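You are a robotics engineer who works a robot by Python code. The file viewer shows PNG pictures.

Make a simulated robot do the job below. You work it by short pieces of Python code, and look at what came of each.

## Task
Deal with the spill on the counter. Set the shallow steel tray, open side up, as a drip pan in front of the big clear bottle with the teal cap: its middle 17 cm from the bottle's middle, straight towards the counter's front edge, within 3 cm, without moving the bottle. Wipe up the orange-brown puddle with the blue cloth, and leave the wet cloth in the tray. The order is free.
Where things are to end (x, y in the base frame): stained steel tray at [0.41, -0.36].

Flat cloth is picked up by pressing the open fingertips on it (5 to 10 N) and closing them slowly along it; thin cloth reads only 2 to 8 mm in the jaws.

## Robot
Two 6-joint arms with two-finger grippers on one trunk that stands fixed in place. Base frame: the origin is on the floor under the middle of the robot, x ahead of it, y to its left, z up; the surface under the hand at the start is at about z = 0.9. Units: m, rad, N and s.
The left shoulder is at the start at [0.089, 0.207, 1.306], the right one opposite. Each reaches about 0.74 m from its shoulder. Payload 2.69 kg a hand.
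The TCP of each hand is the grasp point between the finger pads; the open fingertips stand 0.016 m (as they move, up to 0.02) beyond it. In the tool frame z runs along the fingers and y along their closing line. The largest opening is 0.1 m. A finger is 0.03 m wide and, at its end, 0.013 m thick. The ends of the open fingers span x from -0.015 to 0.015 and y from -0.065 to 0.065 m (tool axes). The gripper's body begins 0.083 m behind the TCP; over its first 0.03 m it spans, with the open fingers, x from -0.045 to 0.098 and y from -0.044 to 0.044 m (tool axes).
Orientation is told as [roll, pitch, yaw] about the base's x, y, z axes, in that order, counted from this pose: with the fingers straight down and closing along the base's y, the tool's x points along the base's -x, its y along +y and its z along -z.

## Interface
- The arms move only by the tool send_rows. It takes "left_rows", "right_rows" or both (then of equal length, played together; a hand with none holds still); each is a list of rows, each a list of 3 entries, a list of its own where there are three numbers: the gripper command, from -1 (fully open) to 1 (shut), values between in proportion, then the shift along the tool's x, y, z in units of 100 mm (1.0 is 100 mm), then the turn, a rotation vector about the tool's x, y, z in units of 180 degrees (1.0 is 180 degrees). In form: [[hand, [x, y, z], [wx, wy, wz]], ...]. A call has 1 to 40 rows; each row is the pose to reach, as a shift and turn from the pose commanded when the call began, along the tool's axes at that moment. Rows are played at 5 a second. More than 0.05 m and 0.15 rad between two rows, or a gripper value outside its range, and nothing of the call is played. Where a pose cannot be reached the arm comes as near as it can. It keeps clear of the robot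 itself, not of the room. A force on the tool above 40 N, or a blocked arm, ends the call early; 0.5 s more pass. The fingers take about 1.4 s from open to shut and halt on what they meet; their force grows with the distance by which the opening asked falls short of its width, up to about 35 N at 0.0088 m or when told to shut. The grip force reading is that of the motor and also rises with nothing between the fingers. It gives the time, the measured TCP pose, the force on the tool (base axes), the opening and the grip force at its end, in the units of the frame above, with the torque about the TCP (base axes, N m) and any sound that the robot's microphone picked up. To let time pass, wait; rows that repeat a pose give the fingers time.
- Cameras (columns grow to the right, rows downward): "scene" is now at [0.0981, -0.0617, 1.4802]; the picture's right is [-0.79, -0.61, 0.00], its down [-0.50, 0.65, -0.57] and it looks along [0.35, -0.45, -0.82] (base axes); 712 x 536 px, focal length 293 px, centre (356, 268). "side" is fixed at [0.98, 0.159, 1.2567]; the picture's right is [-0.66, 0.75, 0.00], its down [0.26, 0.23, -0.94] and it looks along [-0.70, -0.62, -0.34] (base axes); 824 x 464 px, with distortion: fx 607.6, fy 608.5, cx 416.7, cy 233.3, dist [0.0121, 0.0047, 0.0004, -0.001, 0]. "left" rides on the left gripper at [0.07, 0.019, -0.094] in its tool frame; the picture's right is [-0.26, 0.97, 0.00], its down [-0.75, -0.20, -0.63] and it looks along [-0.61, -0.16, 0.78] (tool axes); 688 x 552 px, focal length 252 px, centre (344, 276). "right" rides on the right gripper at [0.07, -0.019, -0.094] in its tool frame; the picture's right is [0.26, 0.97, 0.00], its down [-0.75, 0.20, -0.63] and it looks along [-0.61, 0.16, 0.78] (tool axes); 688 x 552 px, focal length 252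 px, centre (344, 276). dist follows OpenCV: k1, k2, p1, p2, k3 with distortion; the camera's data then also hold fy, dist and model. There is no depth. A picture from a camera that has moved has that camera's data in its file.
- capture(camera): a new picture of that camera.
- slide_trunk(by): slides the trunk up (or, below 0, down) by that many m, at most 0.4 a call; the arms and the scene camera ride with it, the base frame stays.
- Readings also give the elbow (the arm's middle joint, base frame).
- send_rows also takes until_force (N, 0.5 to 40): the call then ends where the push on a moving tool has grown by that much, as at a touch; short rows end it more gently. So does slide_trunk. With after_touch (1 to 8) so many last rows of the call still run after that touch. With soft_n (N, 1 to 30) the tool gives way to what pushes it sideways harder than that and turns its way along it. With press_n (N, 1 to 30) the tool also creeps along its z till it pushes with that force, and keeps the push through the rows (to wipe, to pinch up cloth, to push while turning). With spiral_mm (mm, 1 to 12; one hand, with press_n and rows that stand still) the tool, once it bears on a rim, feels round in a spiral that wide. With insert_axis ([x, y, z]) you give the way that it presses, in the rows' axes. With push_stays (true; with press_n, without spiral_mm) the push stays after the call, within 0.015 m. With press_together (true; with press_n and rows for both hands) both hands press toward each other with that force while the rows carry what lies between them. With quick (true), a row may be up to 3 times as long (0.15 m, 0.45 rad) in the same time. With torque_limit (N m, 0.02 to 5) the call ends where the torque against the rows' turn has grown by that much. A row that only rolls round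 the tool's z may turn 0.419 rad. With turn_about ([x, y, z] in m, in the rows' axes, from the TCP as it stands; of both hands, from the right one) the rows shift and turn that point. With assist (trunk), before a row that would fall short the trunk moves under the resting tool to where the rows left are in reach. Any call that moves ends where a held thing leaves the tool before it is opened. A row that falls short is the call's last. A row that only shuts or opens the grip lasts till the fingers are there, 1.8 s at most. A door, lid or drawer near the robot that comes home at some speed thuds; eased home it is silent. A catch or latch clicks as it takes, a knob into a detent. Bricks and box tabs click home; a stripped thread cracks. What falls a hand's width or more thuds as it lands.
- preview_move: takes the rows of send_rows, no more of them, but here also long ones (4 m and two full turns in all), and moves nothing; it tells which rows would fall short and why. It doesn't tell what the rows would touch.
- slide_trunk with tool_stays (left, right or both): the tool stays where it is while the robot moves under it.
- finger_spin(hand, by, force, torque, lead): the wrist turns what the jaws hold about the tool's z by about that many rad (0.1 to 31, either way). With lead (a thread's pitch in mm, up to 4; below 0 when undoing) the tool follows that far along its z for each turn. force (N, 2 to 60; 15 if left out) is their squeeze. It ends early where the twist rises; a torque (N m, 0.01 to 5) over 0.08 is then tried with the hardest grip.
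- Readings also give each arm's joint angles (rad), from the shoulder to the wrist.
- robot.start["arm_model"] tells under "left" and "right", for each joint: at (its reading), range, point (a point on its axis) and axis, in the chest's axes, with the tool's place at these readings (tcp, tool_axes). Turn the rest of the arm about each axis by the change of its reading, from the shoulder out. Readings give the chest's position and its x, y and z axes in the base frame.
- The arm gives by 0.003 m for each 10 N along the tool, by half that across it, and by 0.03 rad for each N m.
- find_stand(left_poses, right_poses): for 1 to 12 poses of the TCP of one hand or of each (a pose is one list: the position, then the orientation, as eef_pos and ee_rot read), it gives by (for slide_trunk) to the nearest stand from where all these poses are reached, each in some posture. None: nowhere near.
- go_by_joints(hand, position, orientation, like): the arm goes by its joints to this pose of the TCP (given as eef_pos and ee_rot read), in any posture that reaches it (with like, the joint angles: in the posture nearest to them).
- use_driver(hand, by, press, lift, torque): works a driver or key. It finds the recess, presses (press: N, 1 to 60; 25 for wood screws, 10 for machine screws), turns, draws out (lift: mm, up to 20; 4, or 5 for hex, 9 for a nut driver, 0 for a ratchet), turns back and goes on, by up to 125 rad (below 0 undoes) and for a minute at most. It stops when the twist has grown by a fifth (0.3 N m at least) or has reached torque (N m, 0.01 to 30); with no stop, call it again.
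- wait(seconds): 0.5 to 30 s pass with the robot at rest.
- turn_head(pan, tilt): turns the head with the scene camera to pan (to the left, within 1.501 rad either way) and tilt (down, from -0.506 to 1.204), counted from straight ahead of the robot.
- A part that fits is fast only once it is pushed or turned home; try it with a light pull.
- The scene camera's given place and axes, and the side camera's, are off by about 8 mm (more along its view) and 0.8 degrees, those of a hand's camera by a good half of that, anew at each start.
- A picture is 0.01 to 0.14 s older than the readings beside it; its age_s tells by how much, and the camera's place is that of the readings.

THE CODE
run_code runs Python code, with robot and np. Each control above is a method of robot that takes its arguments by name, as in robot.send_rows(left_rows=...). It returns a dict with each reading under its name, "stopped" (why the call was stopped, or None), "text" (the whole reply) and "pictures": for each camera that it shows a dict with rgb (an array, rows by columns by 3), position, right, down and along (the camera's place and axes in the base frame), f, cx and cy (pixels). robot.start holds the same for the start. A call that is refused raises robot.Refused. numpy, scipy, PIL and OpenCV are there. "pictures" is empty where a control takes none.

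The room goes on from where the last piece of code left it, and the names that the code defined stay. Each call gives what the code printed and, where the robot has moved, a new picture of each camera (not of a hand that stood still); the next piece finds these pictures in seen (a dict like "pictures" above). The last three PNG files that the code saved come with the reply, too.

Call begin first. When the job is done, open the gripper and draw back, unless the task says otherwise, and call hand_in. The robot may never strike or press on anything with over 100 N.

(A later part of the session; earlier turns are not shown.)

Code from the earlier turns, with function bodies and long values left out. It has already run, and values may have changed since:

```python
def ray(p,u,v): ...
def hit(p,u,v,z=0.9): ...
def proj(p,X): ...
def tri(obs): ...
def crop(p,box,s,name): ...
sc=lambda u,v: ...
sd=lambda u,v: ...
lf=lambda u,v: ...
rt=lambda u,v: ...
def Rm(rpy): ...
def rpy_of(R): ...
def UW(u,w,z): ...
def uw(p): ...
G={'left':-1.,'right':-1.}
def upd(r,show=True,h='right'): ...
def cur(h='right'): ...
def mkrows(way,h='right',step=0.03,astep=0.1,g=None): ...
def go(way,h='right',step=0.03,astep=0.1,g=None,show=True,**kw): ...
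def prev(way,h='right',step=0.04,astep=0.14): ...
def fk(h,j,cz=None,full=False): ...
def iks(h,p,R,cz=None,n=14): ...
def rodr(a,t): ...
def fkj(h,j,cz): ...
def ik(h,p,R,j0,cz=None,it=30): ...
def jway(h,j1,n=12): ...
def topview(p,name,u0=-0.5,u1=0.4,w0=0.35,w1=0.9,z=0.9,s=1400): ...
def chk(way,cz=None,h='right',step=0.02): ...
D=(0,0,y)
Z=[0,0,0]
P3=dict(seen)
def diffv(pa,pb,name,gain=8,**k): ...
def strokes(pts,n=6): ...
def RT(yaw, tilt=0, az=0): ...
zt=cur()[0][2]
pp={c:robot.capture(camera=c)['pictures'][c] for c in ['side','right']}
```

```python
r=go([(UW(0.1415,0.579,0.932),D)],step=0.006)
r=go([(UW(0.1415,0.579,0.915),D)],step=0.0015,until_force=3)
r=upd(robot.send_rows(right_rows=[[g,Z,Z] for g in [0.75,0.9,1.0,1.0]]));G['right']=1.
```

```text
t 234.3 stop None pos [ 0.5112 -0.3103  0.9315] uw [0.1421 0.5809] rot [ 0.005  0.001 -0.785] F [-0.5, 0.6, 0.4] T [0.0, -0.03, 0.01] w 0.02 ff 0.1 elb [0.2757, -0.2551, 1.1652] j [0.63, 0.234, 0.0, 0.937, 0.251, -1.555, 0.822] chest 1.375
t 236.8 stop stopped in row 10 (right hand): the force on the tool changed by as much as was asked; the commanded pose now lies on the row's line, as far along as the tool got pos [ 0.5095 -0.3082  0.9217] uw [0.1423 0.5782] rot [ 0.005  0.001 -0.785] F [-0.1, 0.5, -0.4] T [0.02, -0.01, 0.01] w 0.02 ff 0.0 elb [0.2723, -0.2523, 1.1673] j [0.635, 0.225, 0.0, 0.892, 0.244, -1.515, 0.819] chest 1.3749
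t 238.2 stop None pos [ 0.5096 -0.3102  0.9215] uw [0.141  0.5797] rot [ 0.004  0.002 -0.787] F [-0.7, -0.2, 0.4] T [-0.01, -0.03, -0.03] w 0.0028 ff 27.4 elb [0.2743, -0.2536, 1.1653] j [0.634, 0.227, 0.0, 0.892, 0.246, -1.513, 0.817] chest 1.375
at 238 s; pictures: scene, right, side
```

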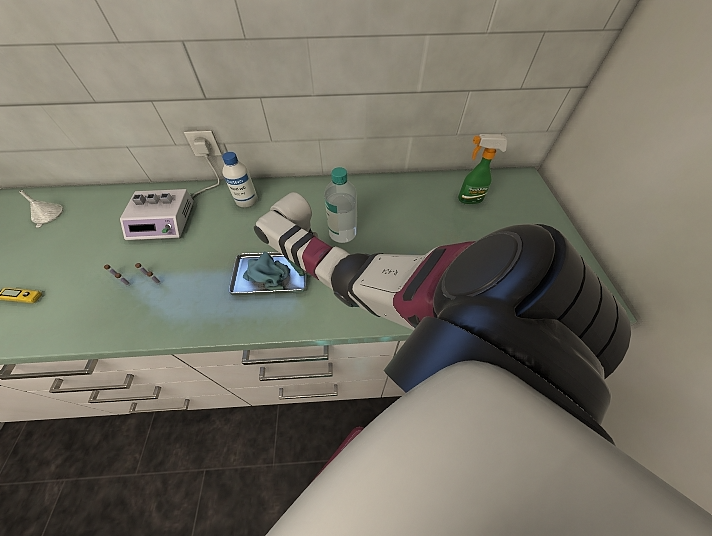

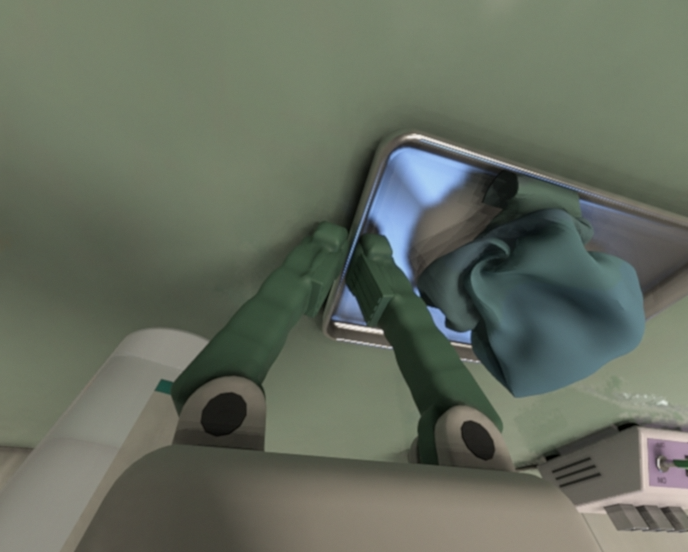

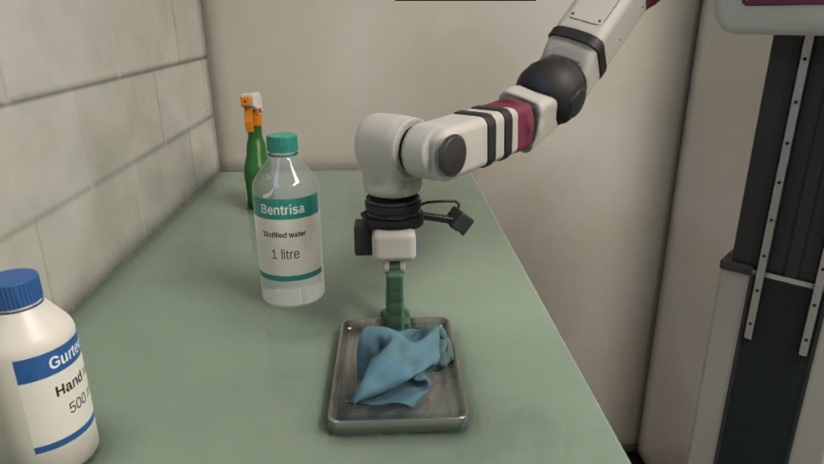

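```python
r=go([(UW(0.13,0.577,0.923),None),(UW(0.05,0.55,0.923),None)],step=0.005)
```

```text
t 242.6 stop None pos [ 0.4226 -0.3551  0.9237] uw [0.0477 0.5499] rot [ 0.007  0.002 -0.786] F [0.4, 0.4, -0.5] T [0.02, 0.02, -0.02] w 0.0028 ff 32.7 elb [0.1844, -0.299, 1.1243] j [0.288, 0.326, 0.0, 1.426, 0.333, -1.707, 0.826] chest 1.375
at 243 s; pictures: scene, right, side
```

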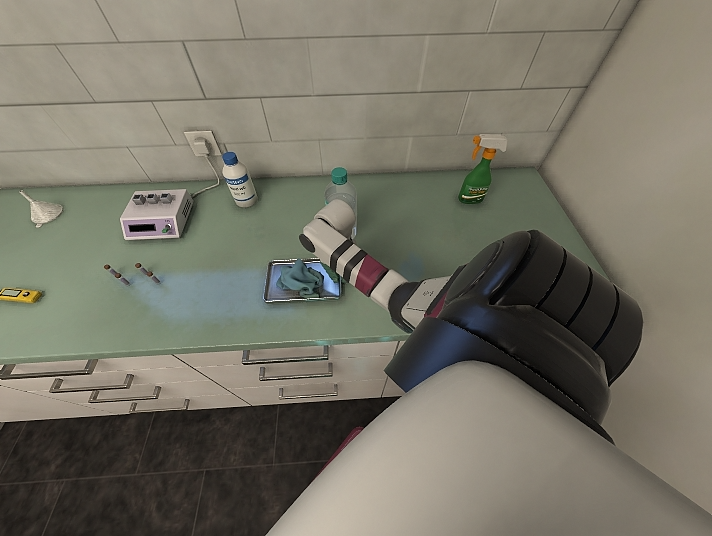

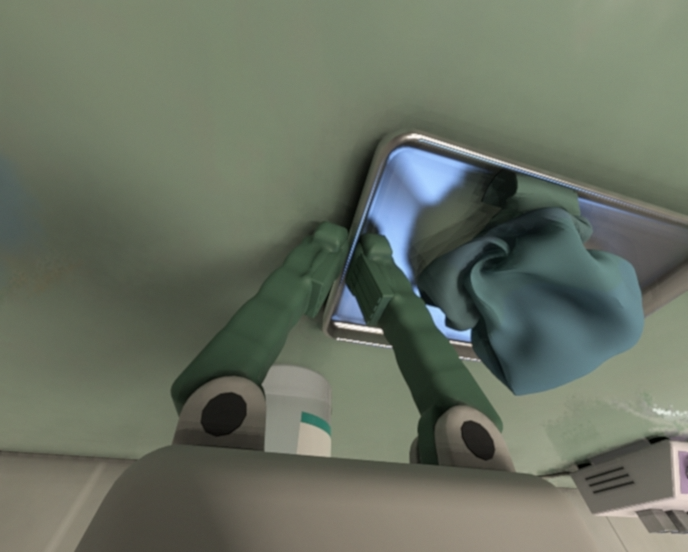

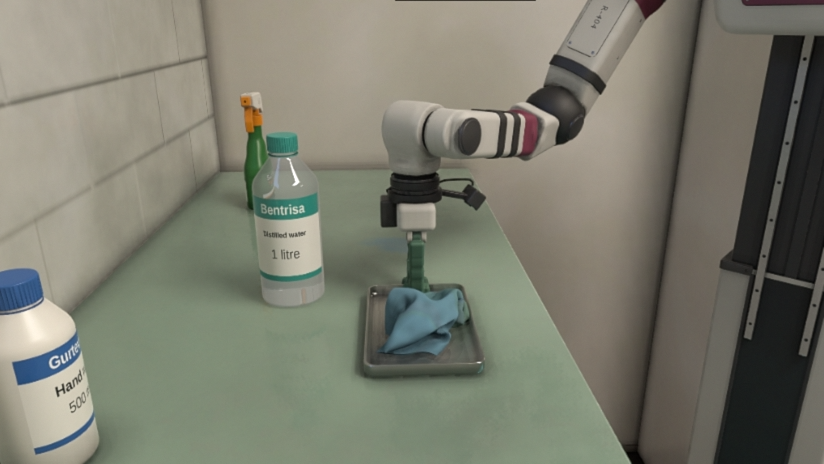

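```python
r=go([(UW(-0.060,0.545,0.923),None)],step=0.005)
if not r['stopped']:
    go([(UW(-0.060,0.545,0.9215),None)],step=0.001)
    upd(robot.send_rows(right_rows=[[0.8,Z,Z],[0.6,Z,Z],[0.6,Z,Z]]));G['right']=0.6
    go([(UW(-0.060,0.545,0.96),None)],step=0.005)
    go([(UW(-0.06,0.545,1.02),D)],step=0.012)
    pp={c:robot.capture(camera=c)['pictures'][c] for c in ['scene','right']}
    topview(pp['right'],'a.png',u0=-0.2,u1=0.25,w0=0.4,w1=0.8,z=0.914,s=2400);
```

```text
t 247.4 stop None pos [ 0.3432 -0.4271  0.9223] uw [-0.0593  0.5447] rot [ 0.007  0.002 -0.786] F [-0.2, 1.2, -0.6] T [0.05, -0.03, -0.03] w 0.0028 ff 31.2 elb [0.1024, -0.3648, 1.1352] j [0.021, 0.565, 0.0, 1.642, 0.572, -1.648, 0.831] chest 1.375
t 248.2 stop None pos [ 0.3432 -0.4276  0.9237] uw [-0.0597  0.545 ] rot [ 0.007  0.002 -0.786] F [-0.7, -0.5, -0.9] T [-0.01, -0.04, 0.02] w 0.0028 ff 31.9 elb [0.1034, -0.3655, 1.1333] j [0.019, 0.569, 0.0, 1.642, 0.574, -1.648, 0.829] chest 1.375
t 249.7 stop None pos [ 0.3436 -0.4276  0.9235] uw [-0.0594  0.5453] rot [ 0.007  0.002 -0.786] F [-0.1, -0.3, 0.5] T [0.0, 0.01, 0.02] w 0.0199 ff 0.2 elb [0.1028, -0.3677, 1.1341] j [0.021, 0.567, 0.0, 1.639, 0.574, -1.646, 0.829] chest 1.375
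t 251.6 stop None pos [ 0.3446 -0.4262  0.9596] uw [-0.0577  0.545 ] rot [ 0.007  0.002 -0.786] F [0.0, -0.5, -0.1] T [0.01, -0.04, 0.02] w 0.0199 ff 0.1 elb [0.098, -0.3845, 1.1439] j [0.009, 0.639, 0.0, 1.782, 0.656, -1.744, 0.916] chest 1.375
t 253.2 stop None pos [ 0.3421 -0.4266  1.0195] uw [-0.0598  0.5436] rot [-0.004  0.001 -0.784] F [-0.4, 0.8, -0.7] T [0.0, 0.02, -0.03] w 0.0199 ff 0.0 elb [0.0999, -0.4185, 1.1765] j [0.005, 0.813, 0.0, 1.972, 0.855, -1.852, 1.087] chest 1.375
at 253 s; pictures: scene, right, side, a.png
```

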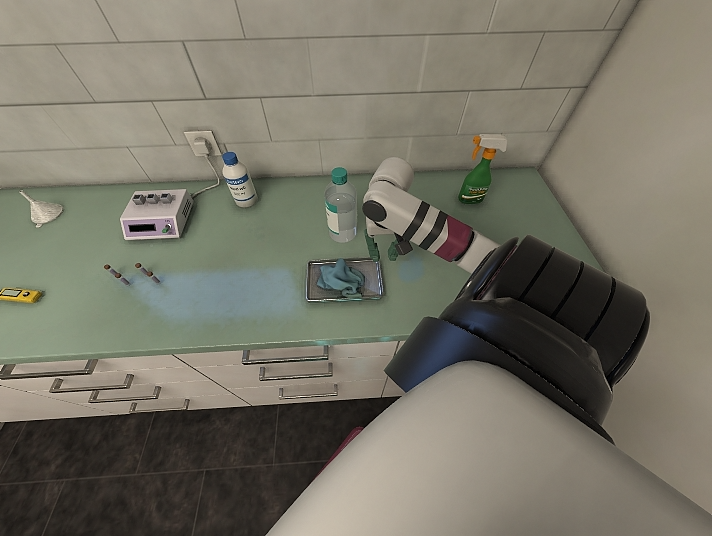

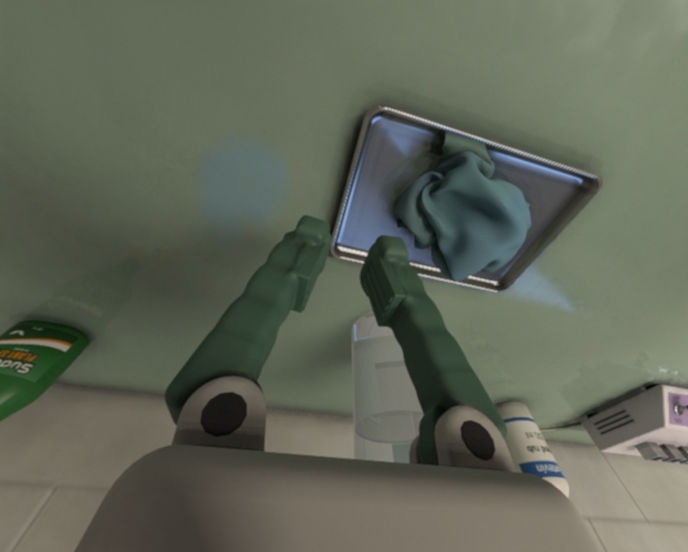

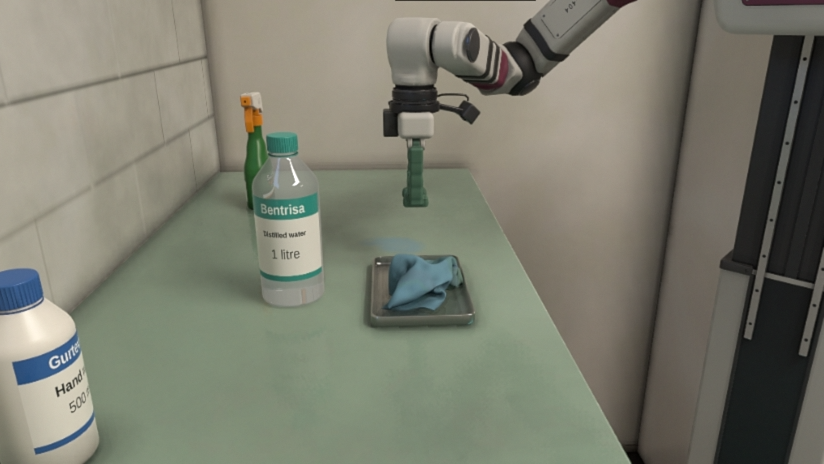

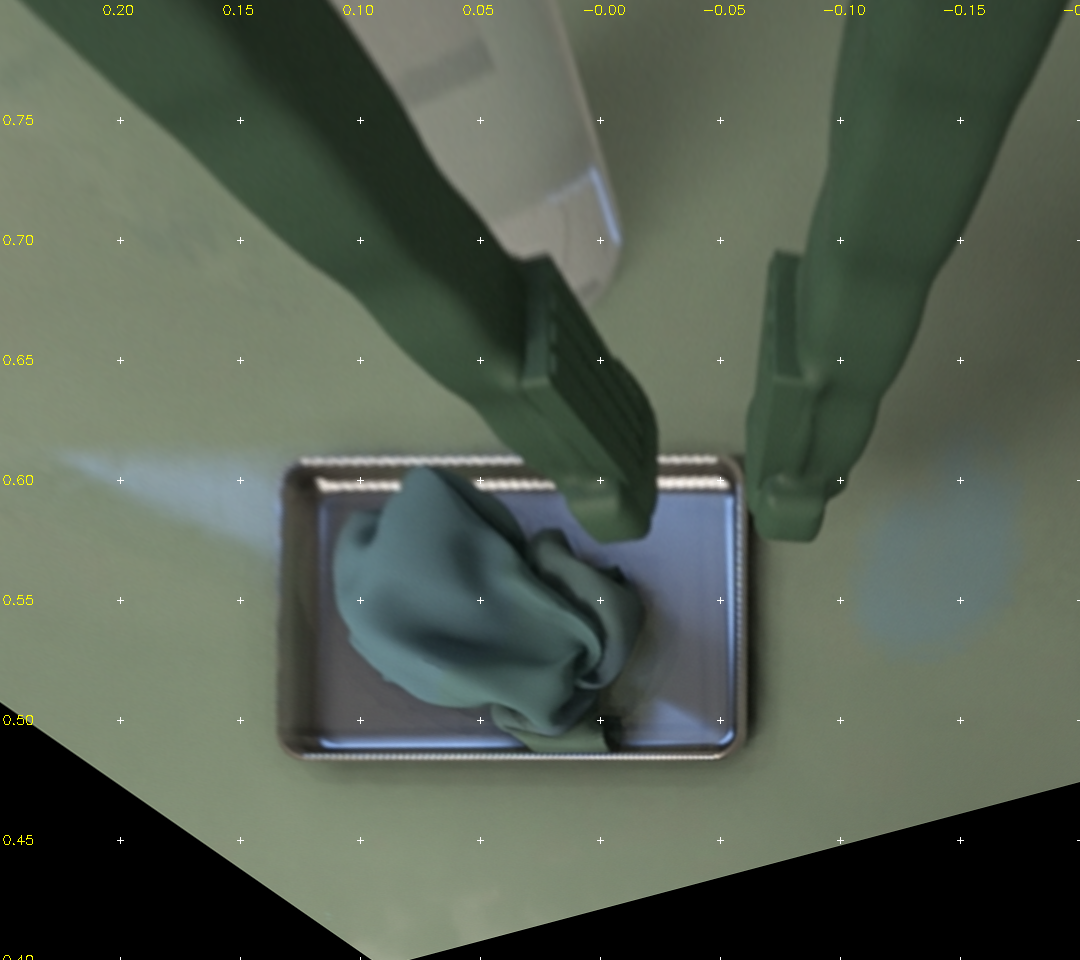

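```python
go([(UW(-0.13,0.56,1.05),D)],step=0.012)
go([(UW(-0.18,0.585,1.07),D),(UW(-0.27,0.625,1.085),D)],step=0.012,g=-1)
upd(robot.wait(seconds=2))
pp={c:robot.capture(camera=c)['pictures'][c] for c in ['scene','right','side']}
diffv(P3['scene'],pp['scene'],'a.png',u0=-0.45,u1=0.45,w0=0.37,w1=0.95,s=1300,gain=6)
topview(pp['scene'],'b.png',u0=-0.3,u1=0.25,w0=0.36,w1=0.8,z=0.9,s=2000)
topview(pp['right'],'c.png',u0=-0.3,u1=0.25,w0=0.4,w1=0.8,z=0.9,s=2000);
```

```text
t 254.9 stop None pos [ 0.3025 -0.4911  1.0504] uw [-0.1334  0.5612] rot [-0.004  0.003 -0.787] F [-0.1, 0.2, 0.2] T [0.0, -0.01, 0.0] w 0.0199 ff 0.1 elb [0.0535, -0.4862, 1.284] j [-0.229, 1.253, 0.0, 1.984, 1.203, -1.496, 1.112] chest 1.3749
t 258.1 stop None pos [ 0.2518 -0.6317  1.0836] uw [-0.2686  0.6247] rot [ 0.003 -0.003 -0.785] F [-0.3, -0.3, 0.3] T [0.01, -0.03, -0.01] w 0.0996 ff 0.0 elb [0.0562, -0.5012, 1.3727] j [-0.398, 1.574, 0.0, 1.478, 1.637, -1.19, 0.562] chest 1.3751
t 260.1 stop None pos [ 0.2518 -0.6313  1.0837] uw [-0.2683  0.6244] rot [ 0.001 -0.005 -0.785] F [0.4, 0.0, 0.0] T [-0.01, -0.04, 0.0] w 0.0996 ff 0.1 elb [0.0562, -0.5012, 1.3727] j [-0.4, 1.574, 0.0, 1.482, 1.635, -1.189, 0.565] chest 1.3751
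at 260 s; pictures: scene, right, side, a.png, b.png, c.png
```

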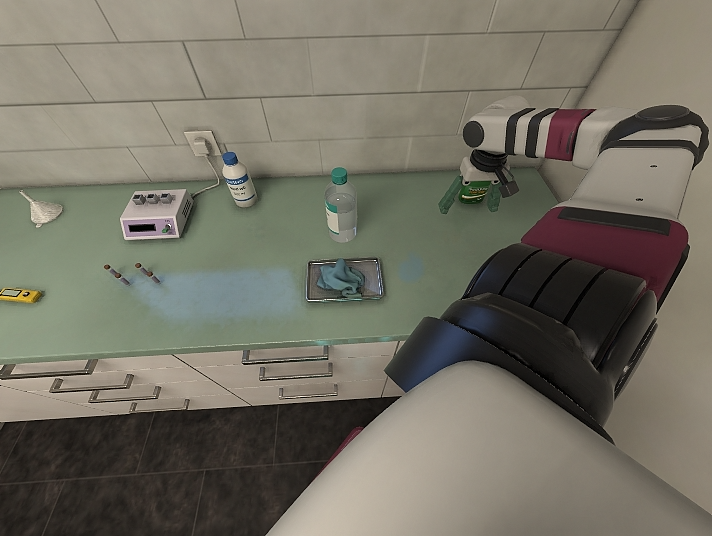

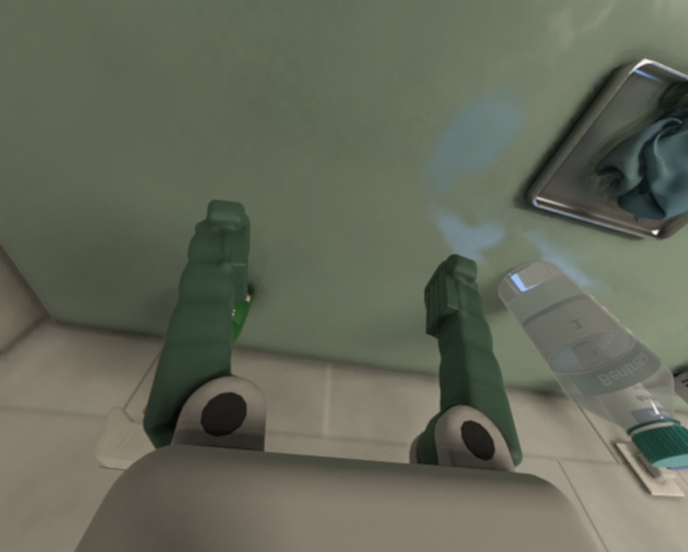

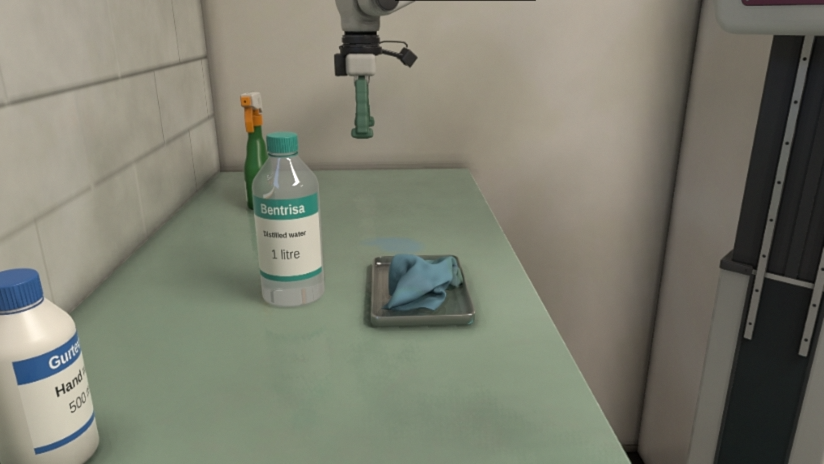

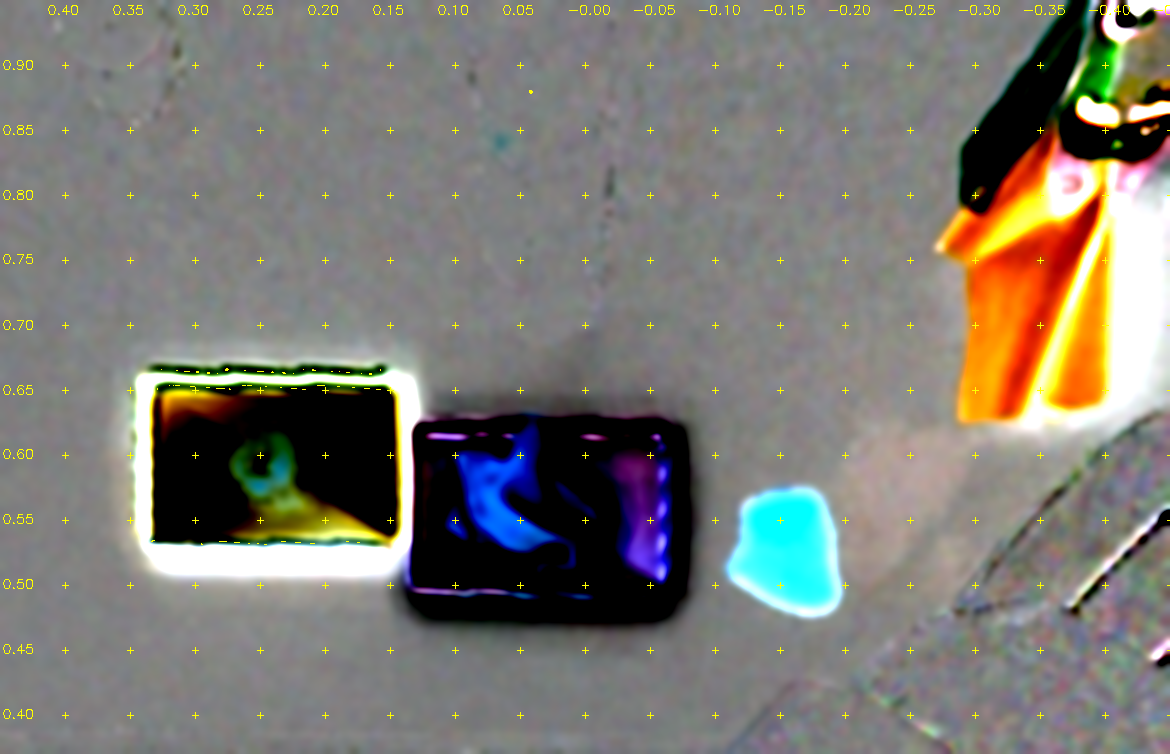

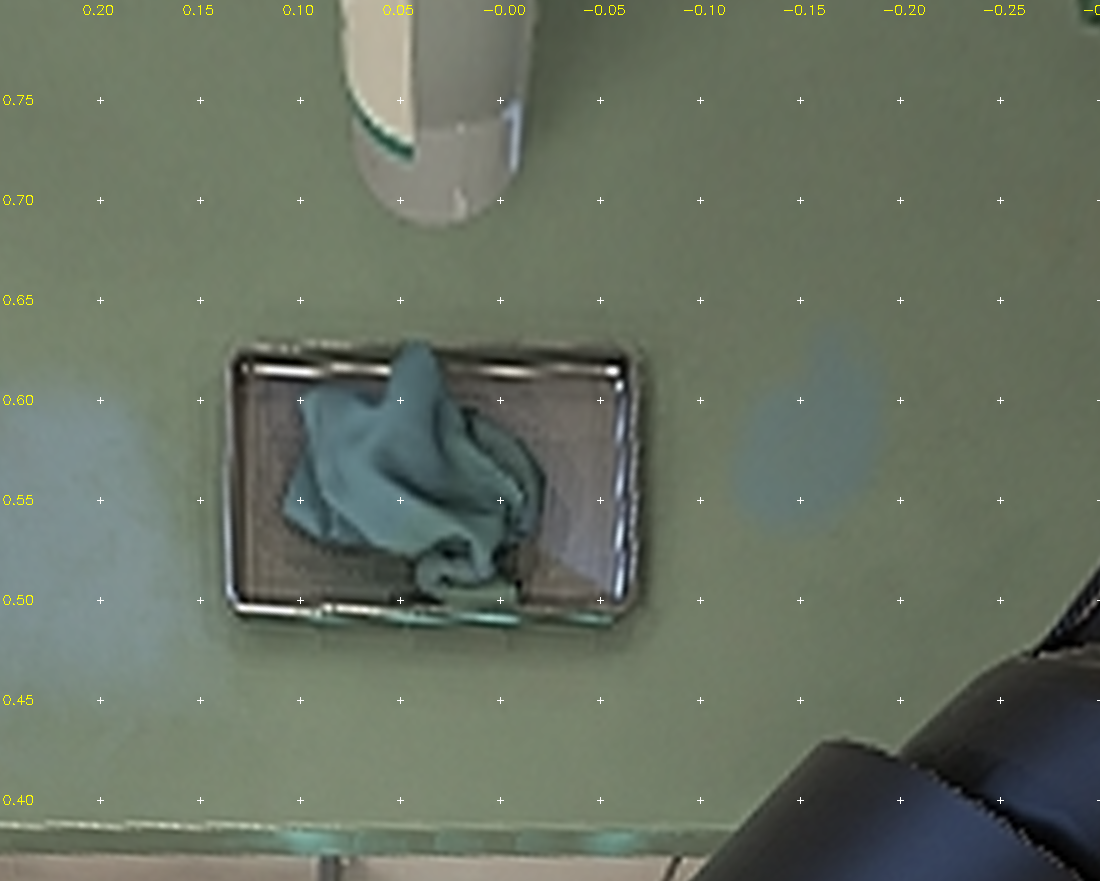

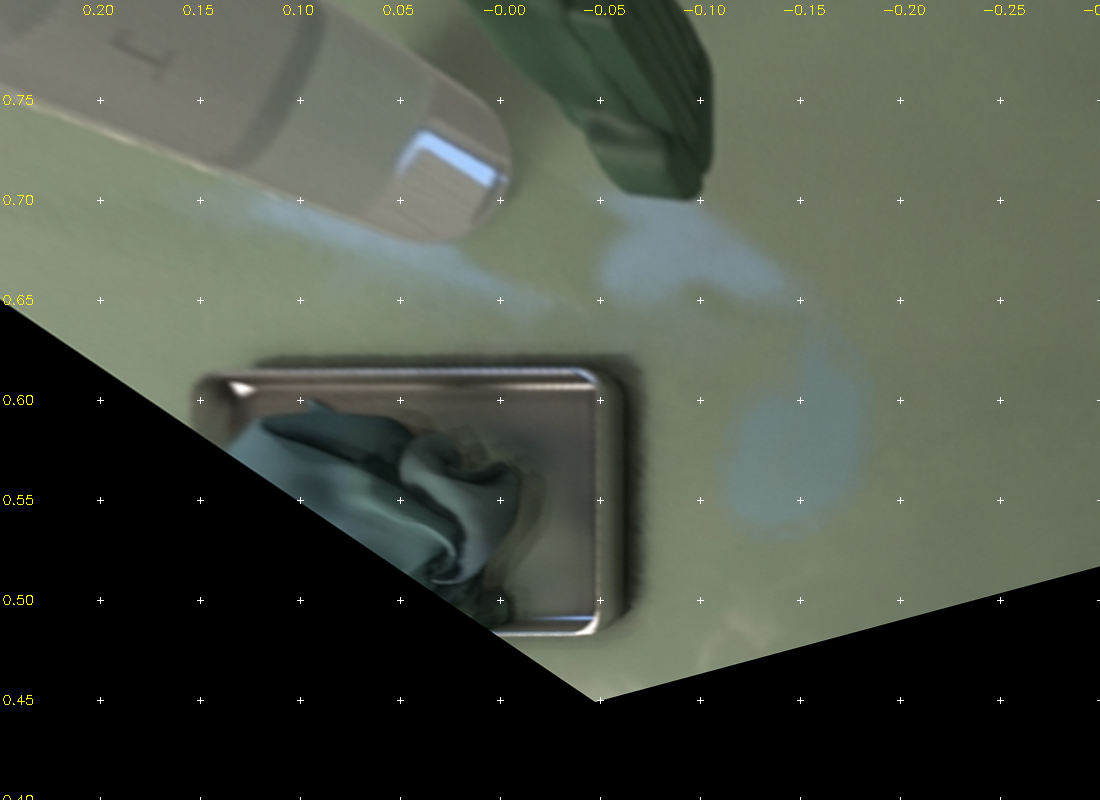

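Request:
hand_in()

```text
Handed in.
```

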